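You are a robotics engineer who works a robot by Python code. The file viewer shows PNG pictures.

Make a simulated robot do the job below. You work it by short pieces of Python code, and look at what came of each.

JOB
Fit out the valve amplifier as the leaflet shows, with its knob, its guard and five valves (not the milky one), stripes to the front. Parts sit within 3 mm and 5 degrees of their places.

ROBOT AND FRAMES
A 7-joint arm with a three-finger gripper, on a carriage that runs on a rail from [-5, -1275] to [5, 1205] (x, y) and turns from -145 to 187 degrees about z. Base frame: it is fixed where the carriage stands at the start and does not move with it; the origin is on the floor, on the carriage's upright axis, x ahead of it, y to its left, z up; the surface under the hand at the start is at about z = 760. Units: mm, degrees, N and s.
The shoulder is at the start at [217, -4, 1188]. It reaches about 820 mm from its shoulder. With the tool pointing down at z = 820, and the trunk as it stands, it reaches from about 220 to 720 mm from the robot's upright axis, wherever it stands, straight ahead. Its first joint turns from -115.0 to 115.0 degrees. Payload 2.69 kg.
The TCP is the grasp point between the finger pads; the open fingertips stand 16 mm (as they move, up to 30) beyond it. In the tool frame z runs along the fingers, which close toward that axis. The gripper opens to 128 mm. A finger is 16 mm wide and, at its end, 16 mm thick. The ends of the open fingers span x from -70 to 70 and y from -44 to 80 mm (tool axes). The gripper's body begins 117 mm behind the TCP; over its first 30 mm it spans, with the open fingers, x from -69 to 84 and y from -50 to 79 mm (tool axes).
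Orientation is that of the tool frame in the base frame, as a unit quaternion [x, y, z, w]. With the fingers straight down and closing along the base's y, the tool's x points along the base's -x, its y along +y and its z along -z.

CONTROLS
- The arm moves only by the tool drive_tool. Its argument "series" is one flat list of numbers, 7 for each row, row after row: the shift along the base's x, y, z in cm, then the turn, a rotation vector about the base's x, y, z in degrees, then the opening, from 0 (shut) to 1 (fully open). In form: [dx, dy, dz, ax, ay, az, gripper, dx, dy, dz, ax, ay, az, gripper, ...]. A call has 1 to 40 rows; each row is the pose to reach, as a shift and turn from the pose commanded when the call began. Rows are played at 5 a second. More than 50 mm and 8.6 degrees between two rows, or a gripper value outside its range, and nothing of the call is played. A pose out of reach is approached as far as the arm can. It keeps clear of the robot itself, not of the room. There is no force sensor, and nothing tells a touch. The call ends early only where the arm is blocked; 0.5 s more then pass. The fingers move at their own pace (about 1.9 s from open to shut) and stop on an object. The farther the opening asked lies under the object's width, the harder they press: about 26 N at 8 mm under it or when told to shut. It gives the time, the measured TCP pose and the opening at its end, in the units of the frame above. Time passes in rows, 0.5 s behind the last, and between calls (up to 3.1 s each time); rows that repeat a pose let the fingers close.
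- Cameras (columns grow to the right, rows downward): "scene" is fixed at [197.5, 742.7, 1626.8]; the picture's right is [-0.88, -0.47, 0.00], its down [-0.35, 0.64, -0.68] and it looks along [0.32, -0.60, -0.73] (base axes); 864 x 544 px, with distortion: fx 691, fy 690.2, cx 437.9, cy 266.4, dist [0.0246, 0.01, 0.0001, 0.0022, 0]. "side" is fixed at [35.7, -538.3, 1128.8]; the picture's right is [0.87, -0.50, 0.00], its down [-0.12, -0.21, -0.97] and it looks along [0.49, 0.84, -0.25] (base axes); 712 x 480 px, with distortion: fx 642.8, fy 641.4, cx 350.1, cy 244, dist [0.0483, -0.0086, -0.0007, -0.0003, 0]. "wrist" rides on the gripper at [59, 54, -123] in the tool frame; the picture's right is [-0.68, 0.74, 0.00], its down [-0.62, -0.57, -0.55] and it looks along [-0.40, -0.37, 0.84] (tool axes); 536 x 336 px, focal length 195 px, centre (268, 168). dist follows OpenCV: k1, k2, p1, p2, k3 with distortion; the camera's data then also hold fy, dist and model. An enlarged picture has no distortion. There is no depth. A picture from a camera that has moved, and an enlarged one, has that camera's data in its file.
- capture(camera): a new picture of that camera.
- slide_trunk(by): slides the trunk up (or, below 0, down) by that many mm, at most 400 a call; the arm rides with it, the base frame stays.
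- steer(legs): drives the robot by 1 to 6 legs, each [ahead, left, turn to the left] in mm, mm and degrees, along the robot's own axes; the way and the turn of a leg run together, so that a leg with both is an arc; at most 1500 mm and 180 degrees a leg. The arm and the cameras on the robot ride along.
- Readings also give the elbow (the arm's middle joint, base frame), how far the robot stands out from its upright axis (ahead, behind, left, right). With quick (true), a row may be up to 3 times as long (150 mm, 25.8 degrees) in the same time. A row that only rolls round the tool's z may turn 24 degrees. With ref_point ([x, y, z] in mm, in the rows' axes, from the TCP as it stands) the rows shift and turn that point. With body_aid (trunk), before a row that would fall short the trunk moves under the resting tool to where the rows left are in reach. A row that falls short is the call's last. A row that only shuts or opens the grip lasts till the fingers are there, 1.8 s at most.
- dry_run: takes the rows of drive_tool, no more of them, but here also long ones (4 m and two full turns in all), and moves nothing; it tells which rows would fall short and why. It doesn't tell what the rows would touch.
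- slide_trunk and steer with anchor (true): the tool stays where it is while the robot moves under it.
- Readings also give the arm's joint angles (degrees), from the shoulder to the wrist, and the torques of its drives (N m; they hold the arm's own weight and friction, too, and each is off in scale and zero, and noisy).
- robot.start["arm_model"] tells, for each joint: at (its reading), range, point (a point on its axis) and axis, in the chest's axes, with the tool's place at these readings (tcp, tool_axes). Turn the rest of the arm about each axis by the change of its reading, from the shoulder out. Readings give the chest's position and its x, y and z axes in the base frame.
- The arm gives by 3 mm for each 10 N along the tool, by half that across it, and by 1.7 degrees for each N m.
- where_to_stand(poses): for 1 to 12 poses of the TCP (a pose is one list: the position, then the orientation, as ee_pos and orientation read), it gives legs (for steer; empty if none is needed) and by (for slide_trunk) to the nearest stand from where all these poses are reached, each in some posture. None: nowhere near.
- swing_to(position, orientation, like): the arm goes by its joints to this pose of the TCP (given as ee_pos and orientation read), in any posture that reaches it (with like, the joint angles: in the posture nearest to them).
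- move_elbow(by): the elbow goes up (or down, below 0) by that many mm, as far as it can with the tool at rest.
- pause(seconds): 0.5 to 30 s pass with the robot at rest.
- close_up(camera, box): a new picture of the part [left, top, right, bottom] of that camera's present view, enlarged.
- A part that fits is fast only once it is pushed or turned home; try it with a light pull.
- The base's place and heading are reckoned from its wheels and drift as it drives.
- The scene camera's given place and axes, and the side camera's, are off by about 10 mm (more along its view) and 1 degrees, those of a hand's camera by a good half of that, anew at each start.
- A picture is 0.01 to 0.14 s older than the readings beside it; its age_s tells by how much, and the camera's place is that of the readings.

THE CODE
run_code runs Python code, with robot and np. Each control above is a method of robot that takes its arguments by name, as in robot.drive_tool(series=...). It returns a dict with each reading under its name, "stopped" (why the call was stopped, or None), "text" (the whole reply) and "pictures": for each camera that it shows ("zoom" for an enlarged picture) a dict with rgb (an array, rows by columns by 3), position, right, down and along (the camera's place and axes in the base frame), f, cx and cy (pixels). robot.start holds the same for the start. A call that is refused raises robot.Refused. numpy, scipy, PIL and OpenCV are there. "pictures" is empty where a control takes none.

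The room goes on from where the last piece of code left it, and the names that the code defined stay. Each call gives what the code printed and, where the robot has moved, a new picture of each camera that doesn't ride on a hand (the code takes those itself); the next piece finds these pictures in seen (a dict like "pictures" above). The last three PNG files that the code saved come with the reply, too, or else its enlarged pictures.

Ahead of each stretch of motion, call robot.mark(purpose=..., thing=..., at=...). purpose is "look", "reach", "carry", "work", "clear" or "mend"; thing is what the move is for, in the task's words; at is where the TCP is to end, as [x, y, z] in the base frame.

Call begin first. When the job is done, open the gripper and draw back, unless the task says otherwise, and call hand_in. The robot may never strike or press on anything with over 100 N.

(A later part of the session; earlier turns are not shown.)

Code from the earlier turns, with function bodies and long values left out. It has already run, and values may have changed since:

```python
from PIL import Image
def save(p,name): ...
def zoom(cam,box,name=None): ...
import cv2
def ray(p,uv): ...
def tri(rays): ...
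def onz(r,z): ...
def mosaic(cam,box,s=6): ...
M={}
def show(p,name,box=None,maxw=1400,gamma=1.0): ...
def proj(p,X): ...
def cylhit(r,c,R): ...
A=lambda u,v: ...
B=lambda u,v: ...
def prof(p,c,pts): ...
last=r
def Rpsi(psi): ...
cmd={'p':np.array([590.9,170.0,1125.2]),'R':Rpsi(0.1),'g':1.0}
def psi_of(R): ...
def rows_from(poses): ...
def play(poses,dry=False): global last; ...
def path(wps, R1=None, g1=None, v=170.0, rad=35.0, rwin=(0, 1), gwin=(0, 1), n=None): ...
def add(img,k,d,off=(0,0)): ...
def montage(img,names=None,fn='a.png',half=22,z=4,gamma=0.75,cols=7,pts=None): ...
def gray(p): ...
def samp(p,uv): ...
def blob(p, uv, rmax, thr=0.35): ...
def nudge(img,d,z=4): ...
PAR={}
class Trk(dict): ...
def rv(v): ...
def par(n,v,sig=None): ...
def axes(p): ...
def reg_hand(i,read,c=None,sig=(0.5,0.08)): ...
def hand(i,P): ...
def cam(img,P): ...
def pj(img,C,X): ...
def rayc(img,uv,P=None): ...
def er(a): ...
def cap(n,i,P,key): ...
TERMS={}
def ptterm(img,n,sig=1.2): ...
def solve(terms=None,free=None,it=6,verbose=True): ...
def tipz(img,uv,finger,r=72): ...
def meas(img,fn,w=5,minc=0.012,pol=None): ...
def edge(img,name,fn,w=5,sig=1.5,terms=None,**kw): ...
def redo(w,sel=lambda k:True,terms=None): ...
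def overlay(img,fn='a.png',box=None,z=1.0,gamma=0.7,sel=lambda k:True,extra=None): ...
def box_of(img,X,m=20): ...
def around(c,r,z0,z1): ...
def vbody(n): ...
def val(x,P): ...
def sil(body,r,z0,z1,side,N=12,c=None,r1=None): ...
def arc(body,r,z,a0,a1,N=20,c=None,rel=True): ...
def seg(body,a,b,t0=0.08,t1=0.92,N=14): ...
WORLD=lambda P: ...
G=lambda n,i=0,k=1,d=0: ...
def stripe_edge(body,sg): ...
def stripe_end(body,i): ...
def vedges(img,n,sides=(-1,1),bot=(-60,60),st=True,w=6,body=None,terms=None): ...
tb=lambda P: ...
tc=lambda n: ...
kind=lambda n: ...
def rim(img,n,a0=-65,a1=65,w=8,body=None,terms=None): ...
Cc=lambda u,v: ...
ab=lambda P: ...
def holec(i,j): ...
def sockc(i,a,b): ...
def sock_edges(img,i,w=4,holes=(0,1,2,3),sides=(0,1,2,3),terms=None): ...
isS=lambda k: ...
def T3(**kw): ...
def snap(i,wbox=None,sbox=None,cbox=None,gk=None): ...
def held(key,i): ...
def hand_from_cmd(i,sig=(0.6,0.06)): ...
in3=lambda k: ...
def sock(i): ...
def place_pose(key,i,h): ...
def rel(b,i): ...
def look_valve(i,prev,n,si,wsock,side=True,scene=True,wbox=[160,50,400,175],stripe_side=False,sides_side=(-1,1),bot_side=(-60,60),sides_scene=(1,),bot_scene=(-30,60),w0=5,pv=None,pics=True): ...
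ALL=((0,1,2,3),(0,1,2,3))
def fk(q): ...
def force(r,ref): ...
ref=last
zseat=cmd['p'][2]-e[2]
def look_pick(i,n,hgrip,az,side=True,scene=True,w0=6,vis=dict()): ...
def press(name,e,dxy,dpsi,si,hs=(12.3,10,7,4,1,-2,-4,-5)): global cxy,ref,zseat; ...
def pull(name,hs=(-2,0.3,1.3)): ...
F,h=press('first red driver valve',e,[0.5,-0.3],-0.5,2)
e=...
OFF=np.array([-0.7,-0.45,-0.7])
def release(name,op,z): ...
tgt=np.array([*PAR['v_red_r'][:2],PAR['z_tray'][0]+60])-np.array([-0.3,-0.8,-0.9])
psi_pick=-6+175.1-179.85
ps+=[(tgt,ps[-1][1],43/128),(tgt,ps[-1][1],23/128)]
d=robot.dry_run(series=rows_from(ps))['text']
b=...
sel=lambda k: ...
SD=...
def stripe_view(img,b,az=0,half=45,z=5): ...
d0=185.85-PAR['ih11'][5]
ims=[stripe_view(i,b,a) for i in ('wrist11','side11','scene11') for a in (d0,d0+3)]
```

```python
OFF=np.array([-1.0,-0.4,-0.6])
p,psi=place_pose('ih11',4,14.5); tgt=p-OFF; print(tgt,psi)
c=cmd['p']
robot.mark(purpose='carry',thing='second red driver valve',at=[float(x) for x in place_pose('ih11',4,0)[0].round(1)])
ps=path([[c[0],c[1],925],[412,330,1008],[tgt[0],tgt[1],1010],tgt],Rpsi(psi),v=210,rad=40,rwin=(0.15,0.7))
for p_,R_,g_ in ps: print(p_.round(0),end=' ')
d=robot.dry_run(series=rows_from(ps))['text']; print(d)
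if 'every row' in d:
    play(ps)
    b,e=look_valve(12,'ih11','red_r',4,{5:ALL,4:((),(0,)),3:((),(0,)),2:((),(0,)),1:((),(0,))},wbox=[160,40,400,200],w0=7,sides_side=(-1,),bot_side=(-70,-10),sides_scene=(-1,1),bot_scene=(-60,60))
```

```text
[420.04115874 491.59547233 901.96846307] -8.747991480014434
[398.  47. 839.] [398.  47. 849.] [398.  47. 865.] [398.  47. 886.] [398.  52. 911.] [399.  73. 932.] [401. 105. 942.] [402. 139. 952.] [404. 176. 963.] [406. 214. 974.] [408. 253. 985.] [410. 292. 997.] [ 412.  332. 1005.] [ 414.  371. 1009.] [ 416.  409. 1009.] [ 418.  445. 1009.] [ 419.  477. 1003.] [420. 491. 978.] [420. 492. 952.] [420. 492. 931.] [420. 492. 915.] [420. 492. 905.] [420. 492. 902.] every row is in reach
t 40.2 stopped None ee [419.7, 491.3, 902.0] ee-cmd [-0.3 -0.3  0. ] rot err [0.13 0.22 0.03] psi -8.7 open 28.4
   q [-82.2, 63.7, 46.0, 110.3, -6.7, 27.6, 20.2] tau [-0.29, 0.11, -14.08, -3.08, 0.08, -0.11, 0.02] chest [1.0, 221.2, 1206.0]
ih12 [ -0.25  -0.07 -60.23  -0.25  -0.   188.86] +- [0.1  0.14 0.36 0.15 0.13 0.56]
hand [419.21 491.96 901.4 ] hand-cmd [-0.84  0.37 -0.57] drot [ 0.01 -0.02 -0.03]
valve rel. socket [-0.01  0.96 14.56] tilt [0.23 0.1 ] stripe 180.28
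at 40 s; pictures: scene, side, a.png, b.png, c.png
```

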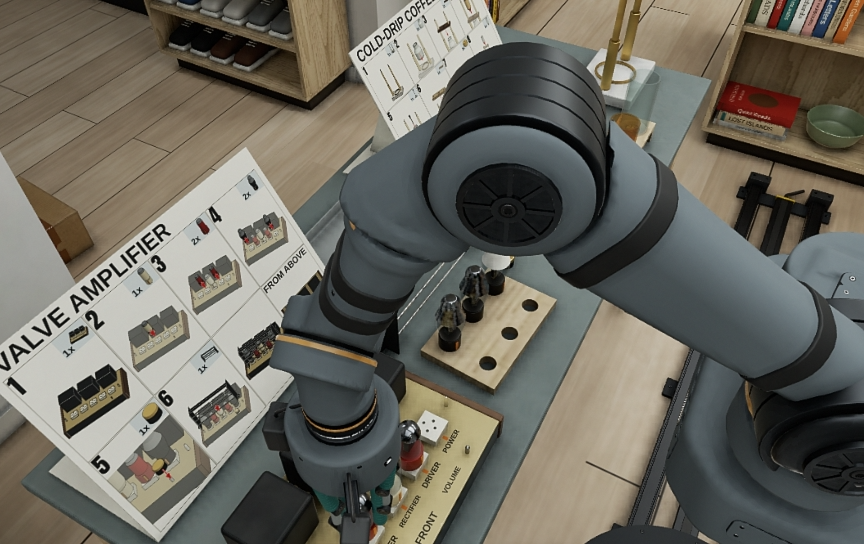

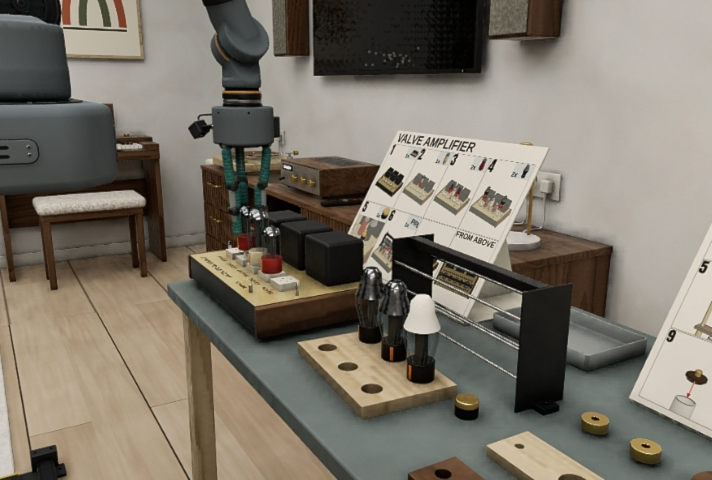

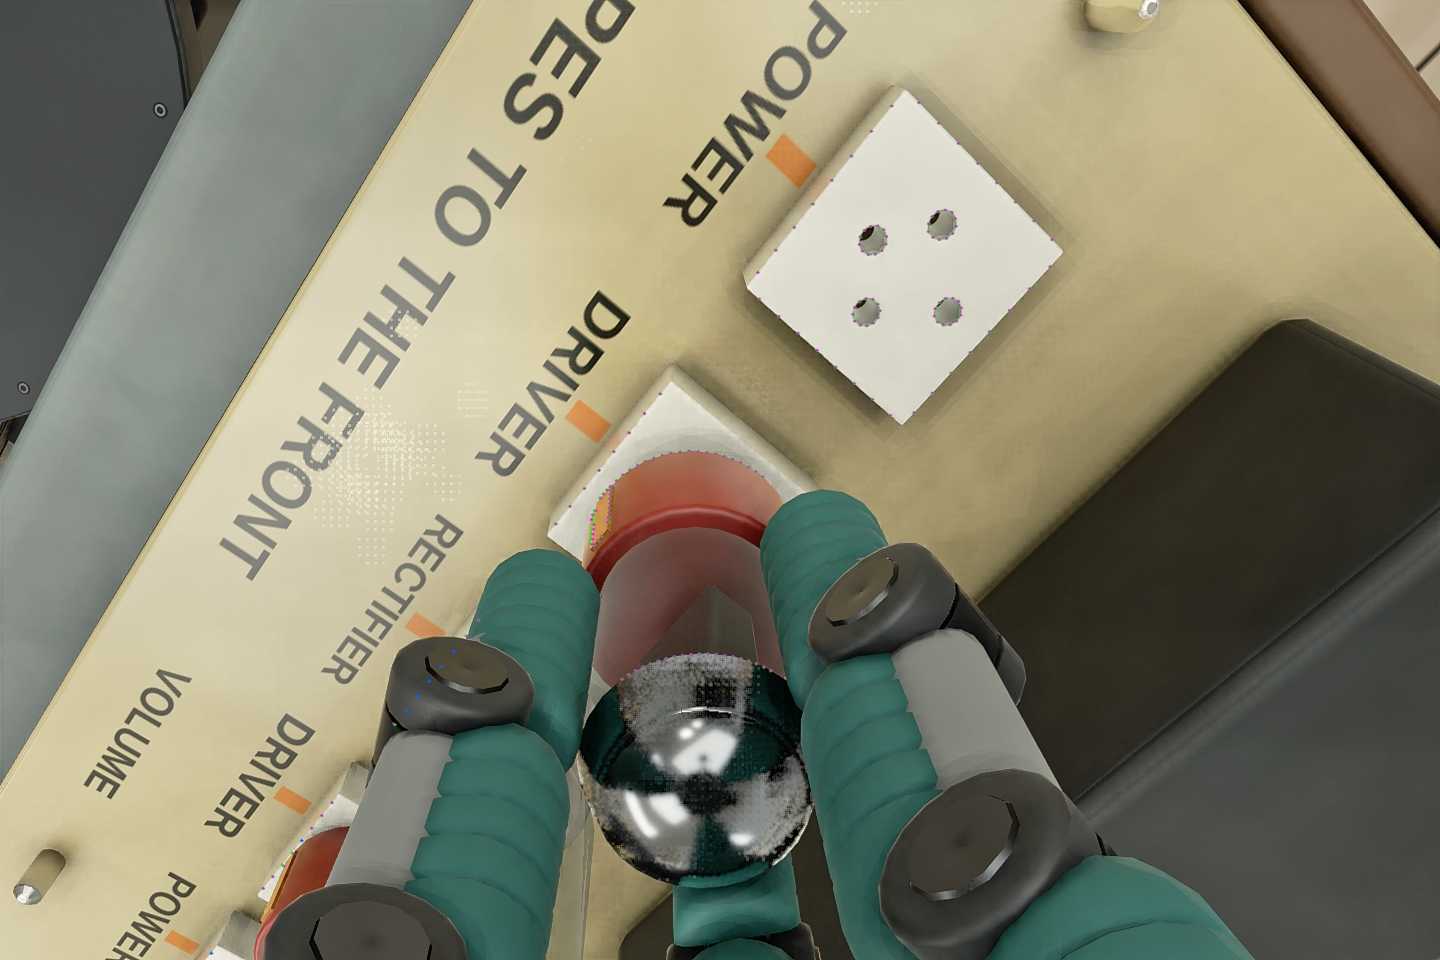

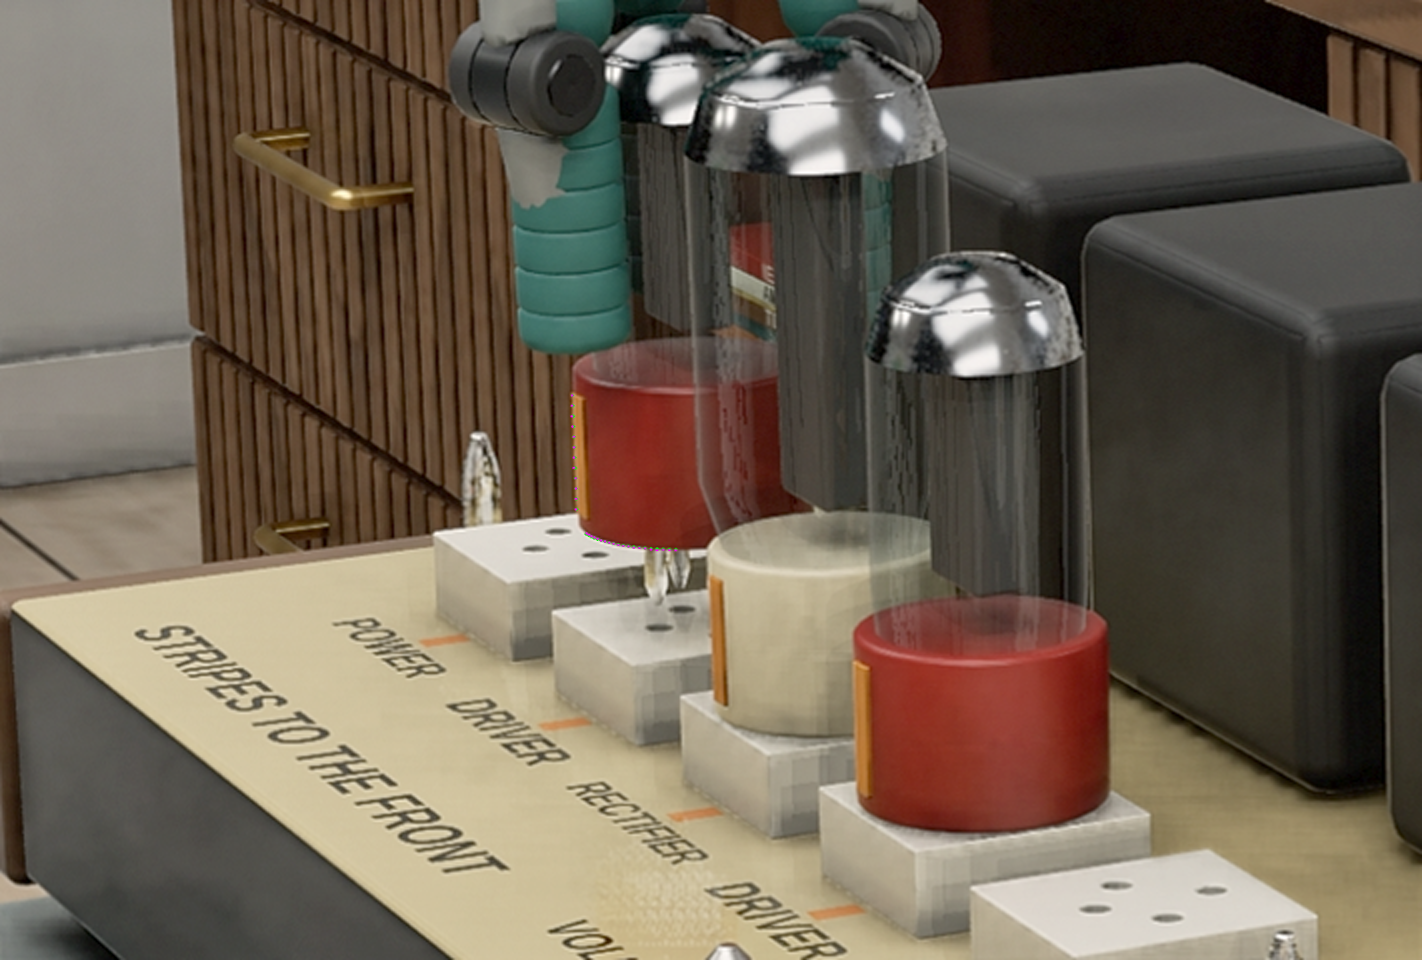

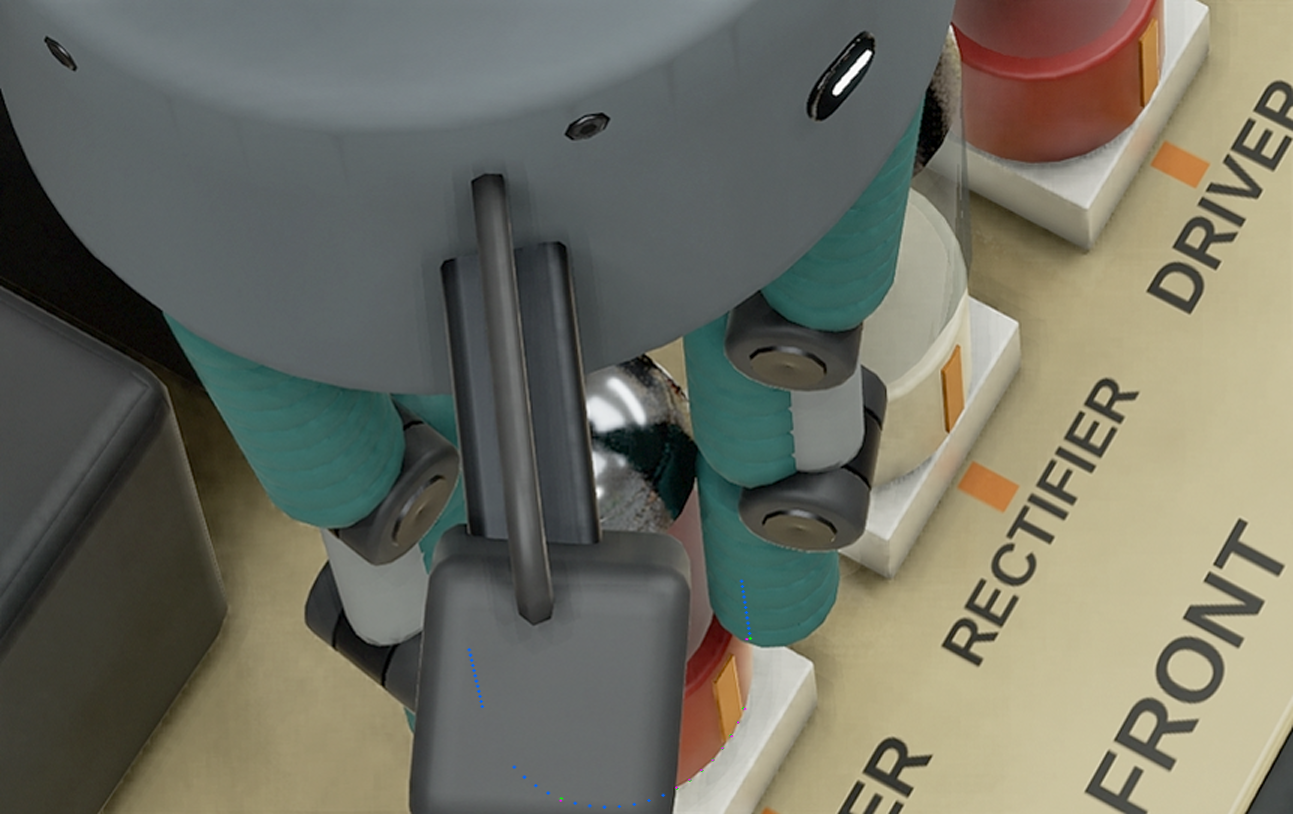

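```python
F,h=press('second red driver valve',e,[0.0,-0.7],0.0,4)
if h<1.5:
    pull('second red driver valve')
b,e=look_valve(13,'ih12','red_r',4,{5:ALL,4:((),(0,))},wbox=[200,40,380,170],w0=7,scene=False,sides_side=(-1,),bot_side=(-70,-10),pv=np.array(last['ee_pos'])+[0,0.5,0])
```

```text
t 41.9 stopped None ee [418.9, 489.8, 888.3] ee-cmd [-1.1 -1.1  5.9] rot err [0.   0.   0.14] psi -8.6 open 28.4
   q [-82.2, 63.8, 48.5, 109.9, -6.0, 25.0, 20.6] tau [0.05, 0.29, -9.57, -1.96, -0.06, -0.43, 0.07] chest [-1.4, 220.6, 1206.8]
force on the hand about [-1.2  0.1 13.6] N
hand over seat 1.5
t 42.7 stopped None ee [419.0, 489.8, 888.3] ee-cmd [-1.  -1.1 -0.4] rot err [0.01 0.11 0.14] psi -8.6 open 28.4
   q [-82.2, 63.9, 48.3, 110.1, -6.0, 25.0, 20.6] tau [1.02, 0.9, -15.75, -2.81, -0.08, -0.17, -0.03] chest [1.2, 221.8, 1205.6]
force on the hand about [ 0.4  3.2 -5.6] N
ih13 [ -0.23   0.04 -60.58   0.05   0.16 189.18] +- [0.1  0.14 0.35 0.15 0.13 0.57]
hand [419.05 491.05 887.1 ] hand-cmd [-0.99  0.16 -1.61] drot [ 0.02 -0.01 -0.04]
valve rel. socket [-0.02  0.04 -0.08] tilt [ 0.26 -0.1 ] stripe 180.7
at 43 s; pictures: scene, side, a.png, b.png
```

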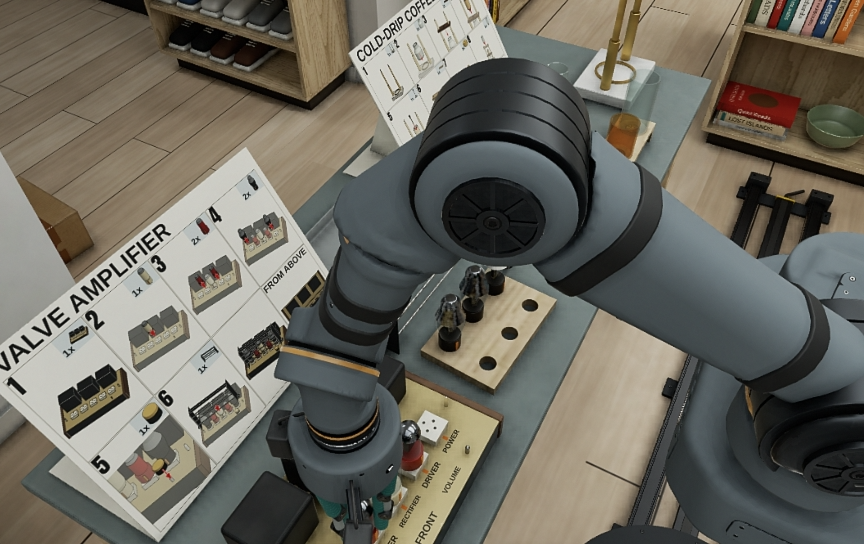

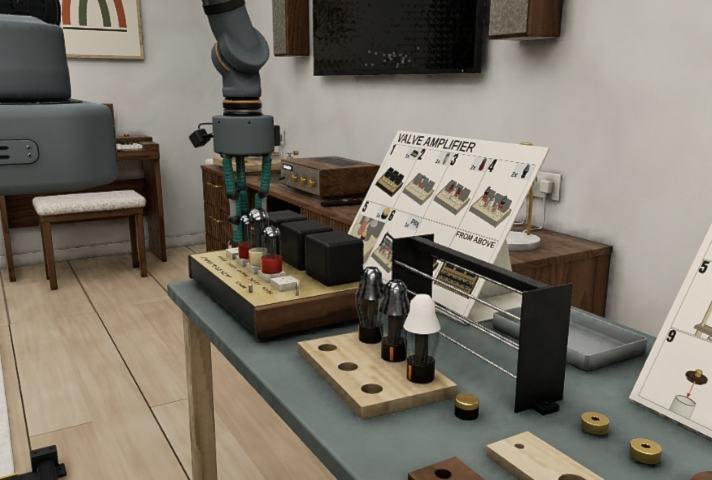

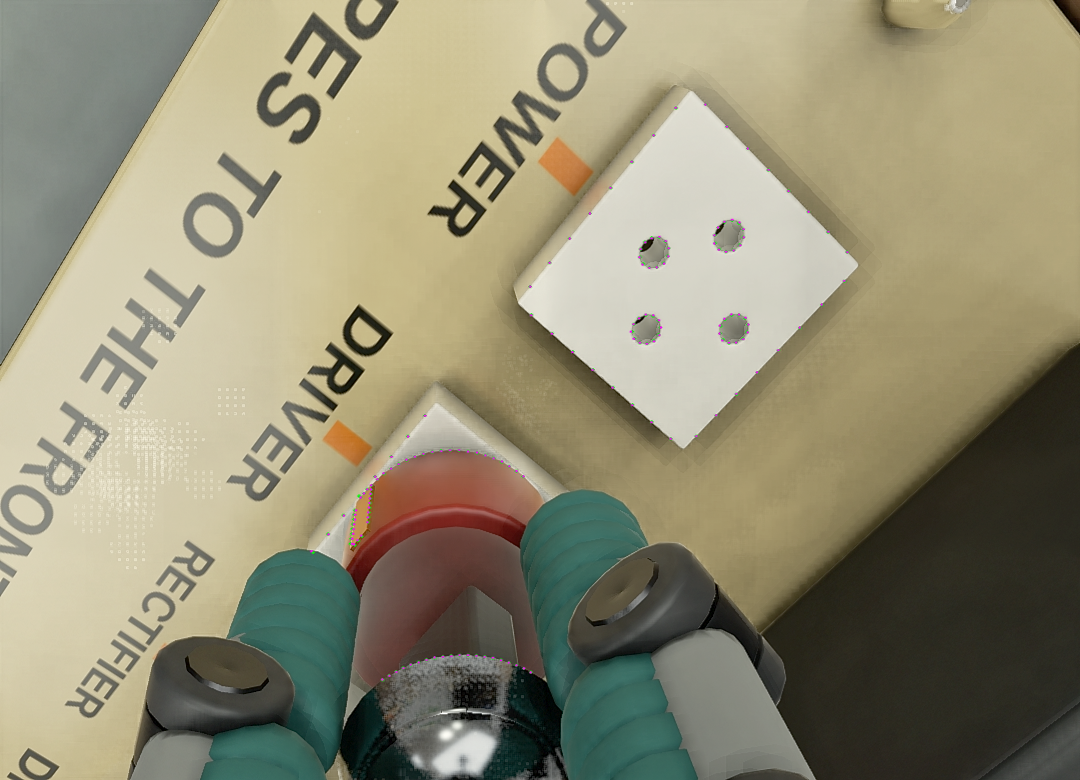

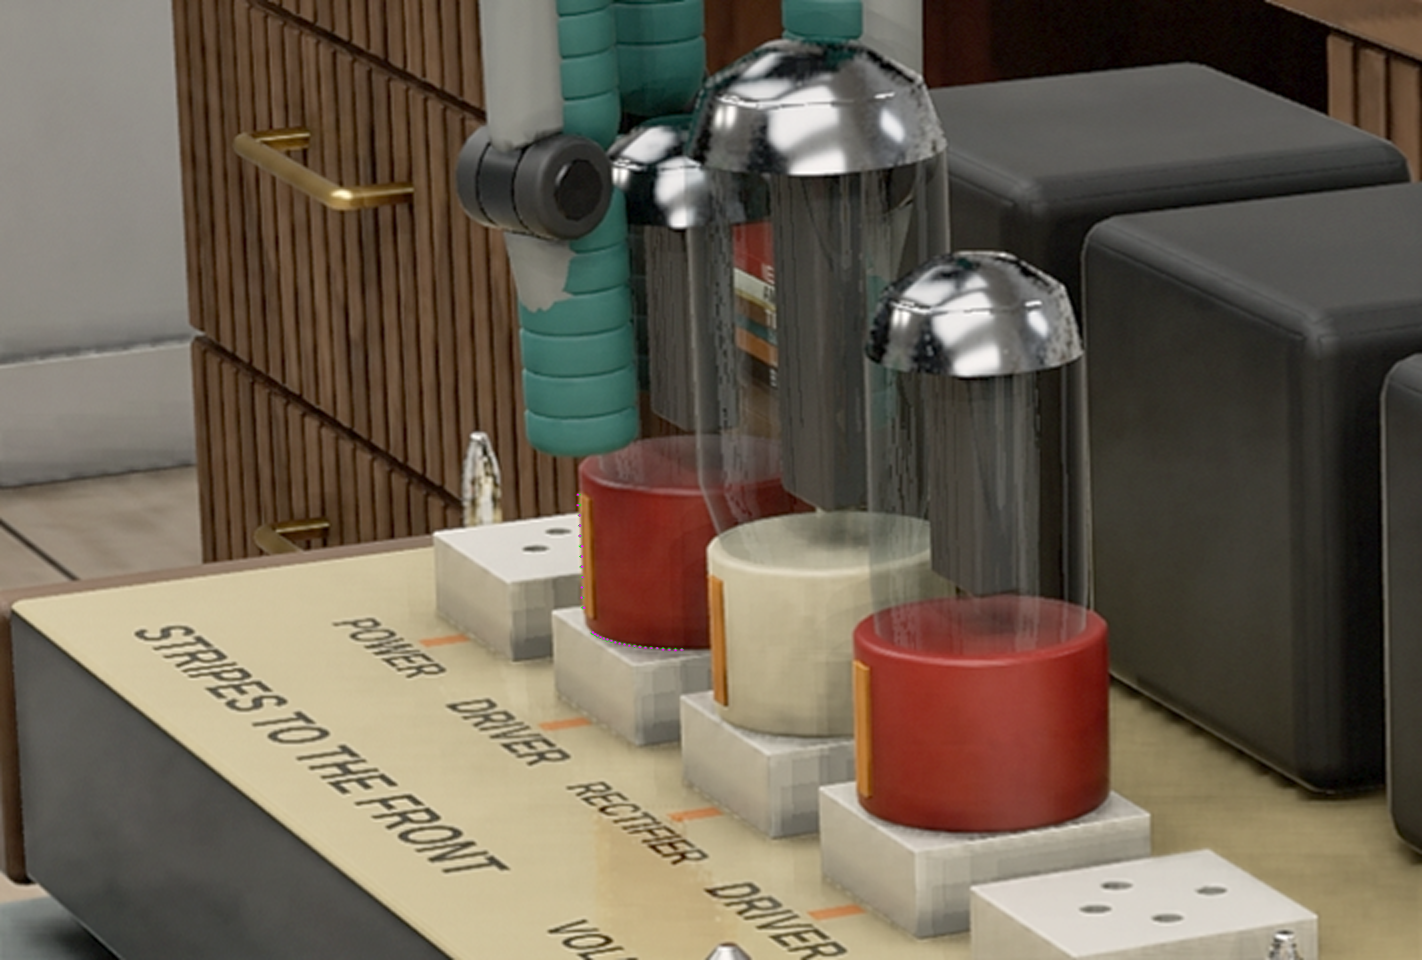

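```python
release('second red driver valve',43,968)
tgt=np.array([*PAR['v_blk_l'][:2],PAR['z_tray'][0]+71])-np.array([-0.6,-0.8,-0.8])
psi_pick=0+155.4-179.85
robot.mark(purpose='reach',thing='first black power valve',at=[float(x) for x in (tgt+OFF).round(1)])
ps=path([[tgt[0],tgt[1],965],tgt],Rpsi(psi_pick),v=190,rad=45,rwin=(0.05,0.7))
ps=[(p_,R_,43/128 if i<3 else 56/128) for i,(p_,R_,g_) in enumerate(ps)]
ps+=[(tgt,ps[-1][1],56/128),(tgt,ps[-1][1],37/128)]
d=robot.dry_run(series=rows_from(ps))['text']; print(d)
if 'every row' in d:
    play(ps); b=look_pick(14,'blk_l',71,179.85)
```

```text
t 44.6 stopped None ee [419.7, 488.6, 968.5] ee-cmd [-0.3 -2.3  0.5] rot err [ 0.11 -0.01  0.14] psi -8.6 open 42.4
   q [-79.6, 60.8, 34.5, 112.0, -9.7, 38.8, 17.4] tau [0.58, -0.49, -12.75, -3.79, -0.01, 0.06, 0.04] chest [1.1, 221.6, 1205.8]
every row is in reach
t 49.2 stopped None ee [473.6, 171.8, 845.9] ee-cmd [-1.4 -1.2 -0.8] rot err [0.16 0.2  0.21] psi -24.2 open 42.4
   q [-52.8, 81.6, 56.6, 105.5, -5.2, 20.9, -9.9] tau [-0.14, -0.01, -14.68, -2.28, 0.0, -0.03, 0.04] chest [-0.4, 221.3, 1208.2]
ih14 [  0.33  -0.21 -70.78   0.1   -0.15 179.62] +- [0.2  0.21 0.82 0.15 0.14 0.63]
at 49 s; pictures: scene, side, a.png, b.png, c.png
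```

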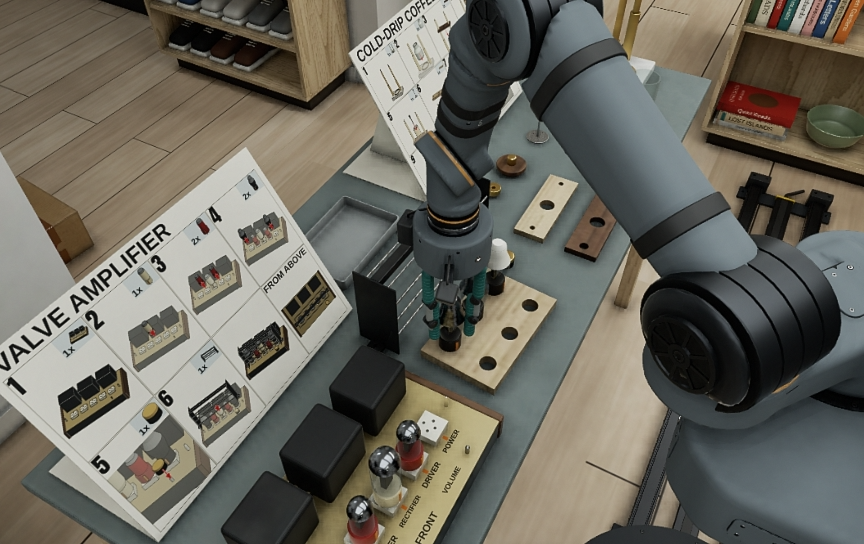

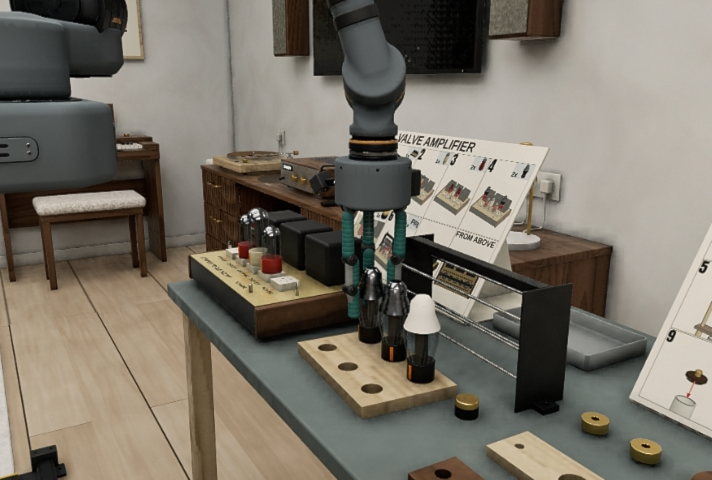

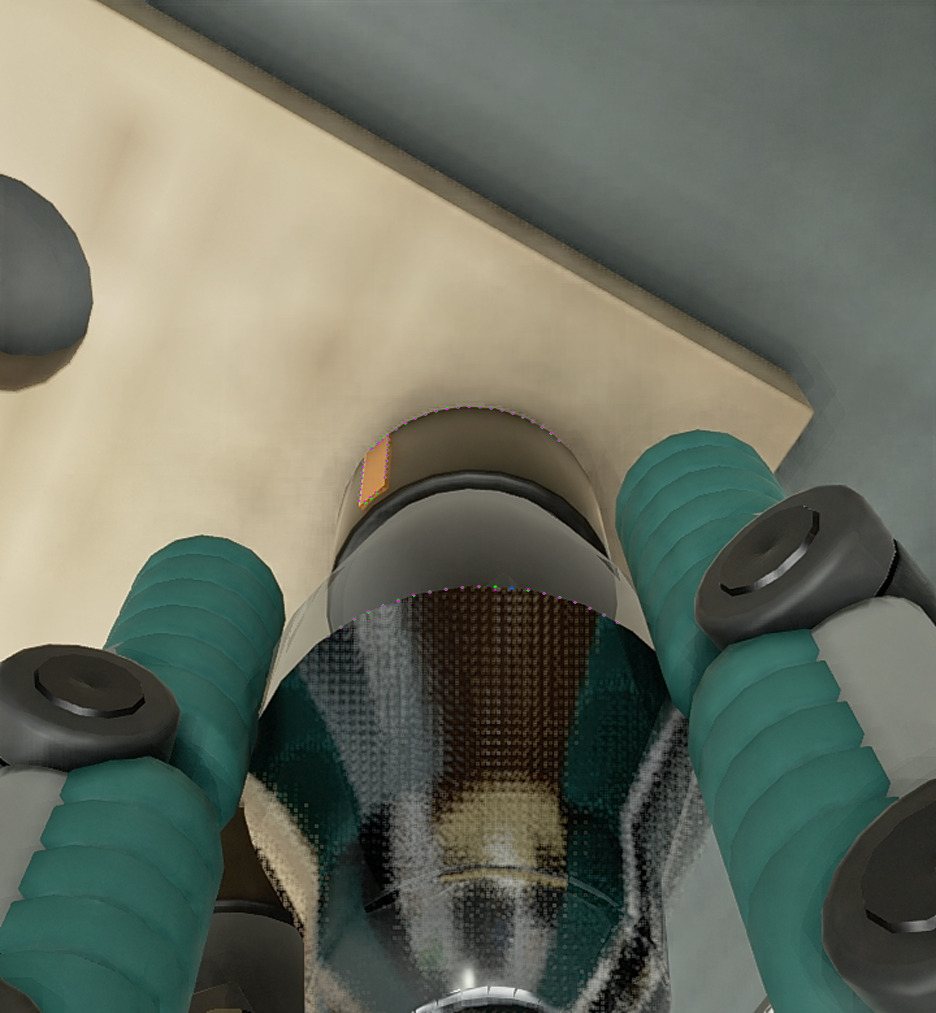

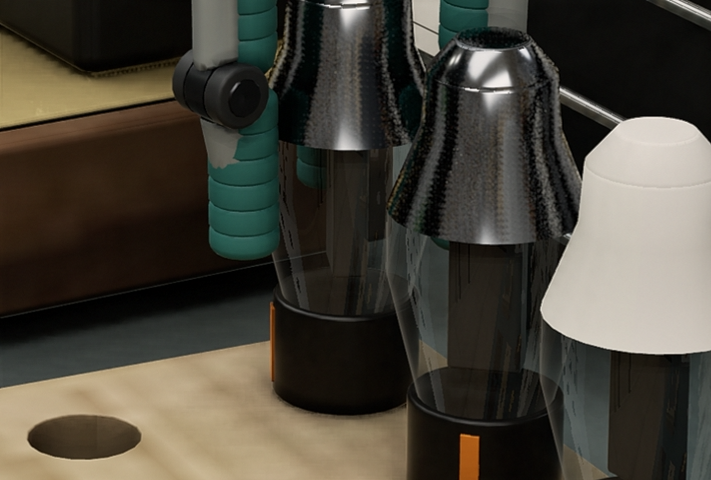

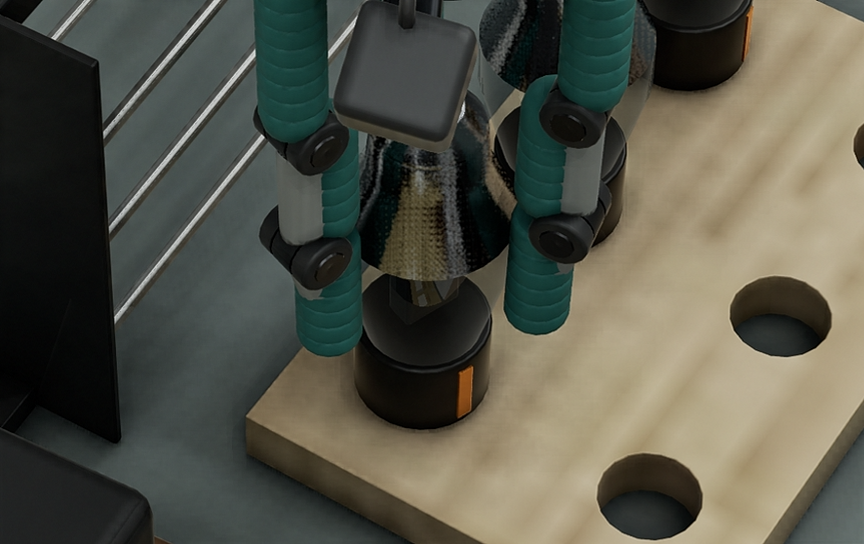

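```python
OFF=np.array([-0.9,0.2,-0.6])
p,psi=place_pose('ih14',5,14.5); tgt=p-OFF; print(tgt,psi)
c=cmd['p']
robot.mark(purpose='carry',thing='first black power valve',at=[float(x) for x in place_pose('ih14',5,0)[0].round(1)])
ps=path([[c[0],c[1],970],[440,360,1020],[tgt[0],tgt[1],1018],tgt],Rpsi(psi),v=210,rad=42,rwin=(0.18,0.75))
for p_,R_,g_ in ps: print(p_.round(0),end=' ')
d=robot.dry_run(series=rows_from(ps))['text']; print(d)
if 'every row' in d:
    play(ps)
    snap(15,[150,20,390,200],[190,205,308,285]); hand_from_cmd(15,sig=(1.0,0.1))
    show(M['wrist15'],'a.png',maxw=1500); Image.fromarray(cv2.resize(M['side15']['rgb'],None,fx=2,fy=2,interpolation=cv2.INTER_CUBIC)).save('b.png')
```

```text
[419.44832606 543.23587746 912.49372053] 0.2197054868802013
[475. 173. 851.] [475. 173. 862.] [475. 173. 879.] [475. 173. 902.] [475. 173. 930.] [473. 182. 960.] [468. 210. 980.] [461. 246. 990.] [ 454.  285. 1000.] [ 447.  324. 1010.] [ 440.  364. 1018.] [ 435.  405. 1020.] [ 431.  445. 1019.] [ 426.  483. 1019.] [ 422.  518. 1016.] [420. 540. 995.] [419. 543. 968.] [419. 543. 945.] [419. 543. 927.] [419. 543. 916.] [419. 543. 912.] every row is in reach
t 53.8 stopped None ee [417.7, 542.7, 910.1] ee-cmd [-1.7 -0.5 -2.4] rot err [-0.12  0.23 -0.11] psi 0.1 open 42.4
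   q [-82.4, 56.5, 46.7, 104.5, -8.3, 33.6, 17.0] tau [-0.24, 0.04, -14.91, -3.14, 0.11, -0.15, 0.04] chest [1.6, 221.4, 1207.8]
at 54 s; pictures: scene, side, a.png, b.png
```

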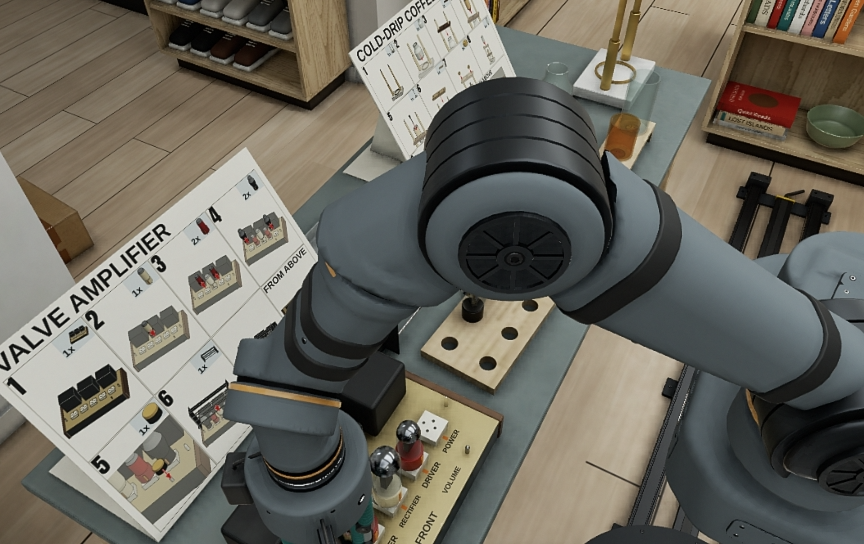

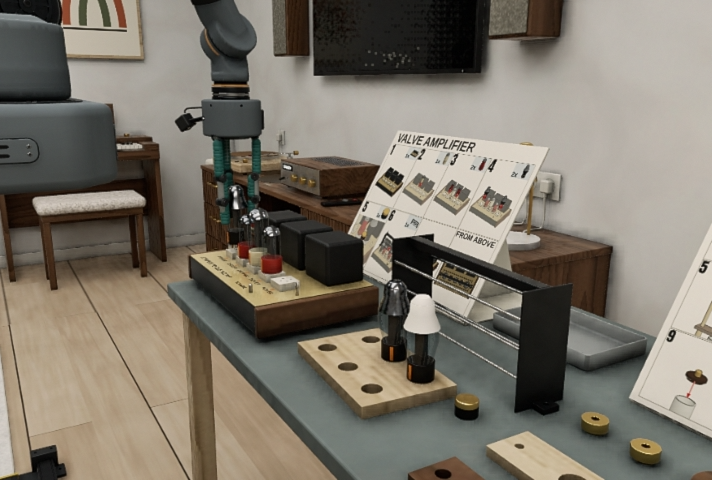

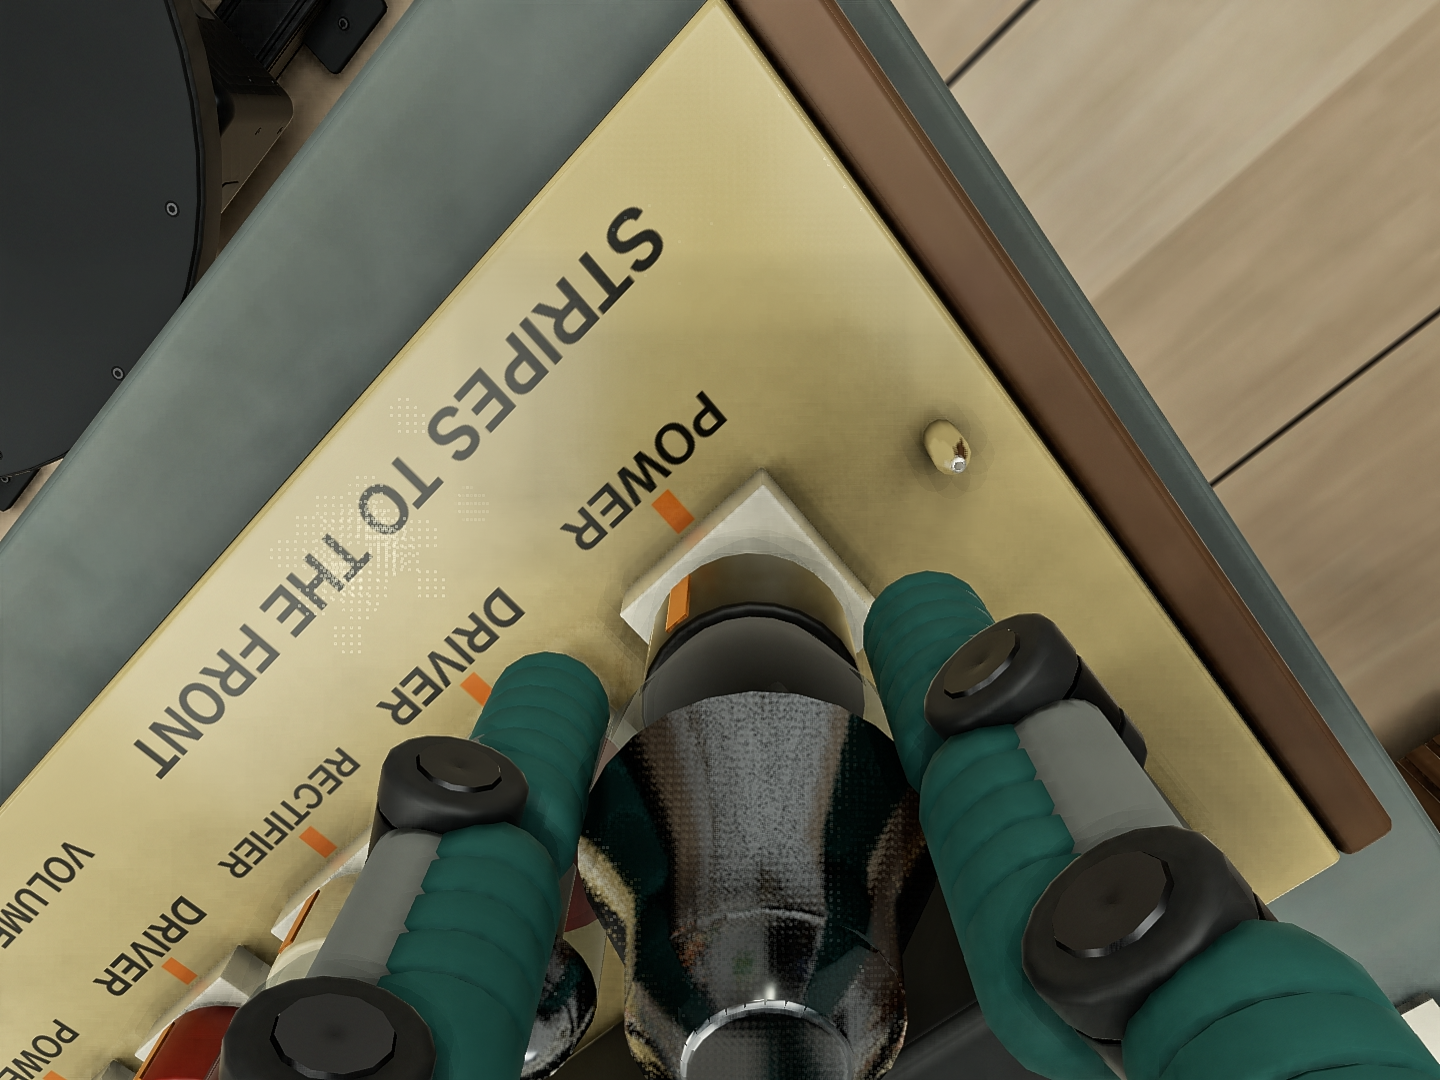

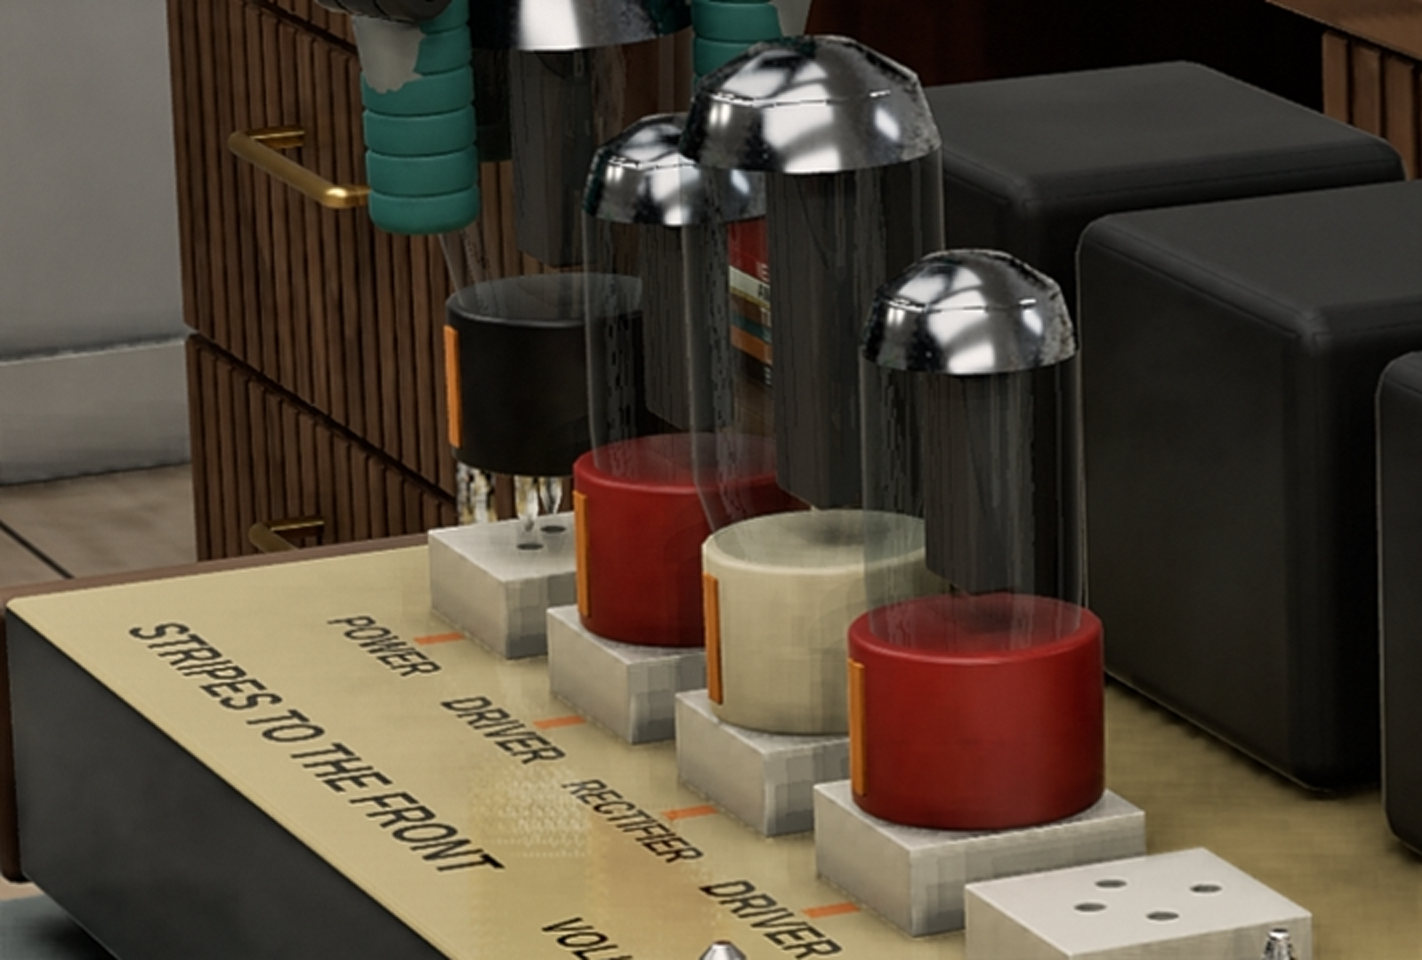

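```python
def rect(img,c,z,half,res=0.15):
    n=int(half/res); g=np.arange(-n,n+1)*res; X,Y=np.meshgrid(c[0]+g,c[1]+g)
    uv=pj(img,cam(img,PAR),np.stack([X.ravel(),Y.ravel(),np.full(X.size,z)],-1)).reshape(X.shape+(2,))
    h,w=M[img]['rgb'].shape[:2]
    if uv.min()<3 or uv[...,0].max()>w-3 or uv[...,1].max()>h-3: return None
    return samp(M[img],uv).astype(np.float32)
def match(ref,img,c,z,half=6,srch=3,res=0.15):
    a=rect(ref,c,z,half,res); b_=rect(img,c,z,half+srch,res)
    if a is None or b_ is None: return None
    a=a[...,1]; b_=b_[...,1]
    R=cv2.matchTemplate(b_,a,cv2.TM_CCOEFF_NORMED); j,i=np.unravel_index(R.argmax(),R.shape)
    if R[j,i]<0.85 or min(i,j)<1 or max(i,j)>R.shape[0]-2 or a.std()<0.05: return None
    sx=0.5*(R[j,i-1]-R[j,i+1])/(R[j,i-1]-2*R[j,i]+R[j,i+1]); sy=0.5*(R[j-1,i]-R[j+1,i])/(R[j-1,i]-2*R[j,i]+R[j+1,i]); m=(R.shape[0]-1)/2
    return np.array([i+sx-m,j+sy-m])*res
zd0=814.5
o=rect('wrist4',(385,450),zd0,1)
DP=[(x,y) for x,ys in ((388,[326,338,350,376,388,398,424,436,448,456,480,492,502,530,542,554]),(364,[365,378,390,425,438,452,466,480,494,508,522,536,550,562,574])) for y in ys]
par('z_deck',zd0)
def deck(img,srch=3,terms=None,sig=1.0):
    terms=TERMS if terms is None else terms; k=0
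    for c,ref in DREF.items():
        if ref==img: continue
        z=PAR['z_deck'][0]; n='d%d_%d'%c
        X=np.r_[PAR[n],z]; m=match(ref,img,X,z,srch=srch)
        if m is None: continue
        uv=pj(img,cam(img,PAR),X+[m[0],m[1],0])[0]; k+=1
        terms[img,n]=(lambda uv,n:lambda P:(pj(img,cam(img,P),np.r_[P[n],P['z_deck']])[0]-uv)/sig)(uv,n)
    return k
DREF={}
for c in DP:
    for ref in ('wrist4',):
        a=rect(ref,c,zd0,6)
        if a is not None and a[...,1].std()>0.05:
            n='d%d_%d'%c; DREF[c]=ref; par(n,c); uv=pj(ref,cam(ref,PAR),np.r_[c,zd0])[0]
            TERMS[ref,n]=(lambda uv,n,ref:lambda P:(pj(ref,cam(ref,P),np.r_[P[n],P['z_deck']])[0]-uv))(uv,n,ref); break
print(len(DREF))
for img in ('scene0','wrist5','wrist9','wrist10','wrist12','wrist13'): print(img,deck(img))
SD=solve(it=4)
for n in ('z_deck','he','amp','pitch','c_scene','c_side'): print(n,PAR[n].round(2),'+-',SD[n].round(2))
print('wrist15',deck('wrist15',4)); SD=solve(free=('h15',)); print(deck('wrist15',2))
sock_edges('wrist15',5,4,holes=(),sides=(0,1))
par('ih15',PAR['ih14'],[.5,.5,.8,.4,.4,1]); b=held('ih15',15)
vedges('wrist15','blk_l',body=b,bot=(-45,45),sides=(),w=5); rim('wrist15','blk_l',-35,35,body=b,w=5)
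vedges('side15','blk_l',body=b,sides=(-1,),bot=(-70,-10),st=False,w=5); rim('side15','blk_l',-40,40,body=b,w=5)
for w in (4,2.5): SD=solve(free=('ih15','h15')); redo(w,lambda k:k[0][-2:]=='15')
SD=solve(free=('ih15','h15')); print(PAR['ih15'].round(2),SD['ih15'].round(2),'hand-cmd',(hand(15,PAR)[0]-cmd['p']).round(2),SD['h15'].round(2)); e=rel(b,5)
pins=lambda b:np.array([b(PAR)[0]+b(PAR)[1]@(np.array([-1,-1,1])*holec(3,j)(PAR)+[0,0,-11]) for j in range(4)])
overlay('wrist15','a.png',[550,420,950,800],3); overlay('side15','b.png',[170,100,400,350],4,extra=pins(b))
```

```text
27
scene0 16
wrist5 18
wrist9 25
wrist10 23
wrist12 24
wrist13 14
z_deck [814.5] +- [0.32]
he [ 2.69 -6.06 -7.1  -0.76  0.21 -0.13] +- [0.19 0.14 0.05 0.04 0.05 0.07]
amp [418.68 438.76 826.8   -0.19] +- [0.31 0.27 0.31 0.07]
pitch [52.08] +- [0.05]
c_scene [ 3.61  7.54 18.15 -0.38  0.15 -0.17] +- [0.9  0.78 0.77 0.04 0.05 0.07]
c_side [-4.63  4.52 -2.   -0.05 -0.14  0.09] +- [1.04 0.56 0.98 0.02 0.05 0.07]
wrist15 22
23
[  0.27  -0.22 -70.3    0.07  -0.18 179.58] [0.1  0.14 0.27 0.13 0.11 0.53] hand-cmd [-1.11 -0.5  -1.54] [0.16 0.11 0.28 0.07 0.09 0.03]
valve rel. socket [-0.69 -0.44 13.85] tilt [ 0.05 -0.03] stripe 179.93
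at 54 s; pictures: a.png, b.png
```

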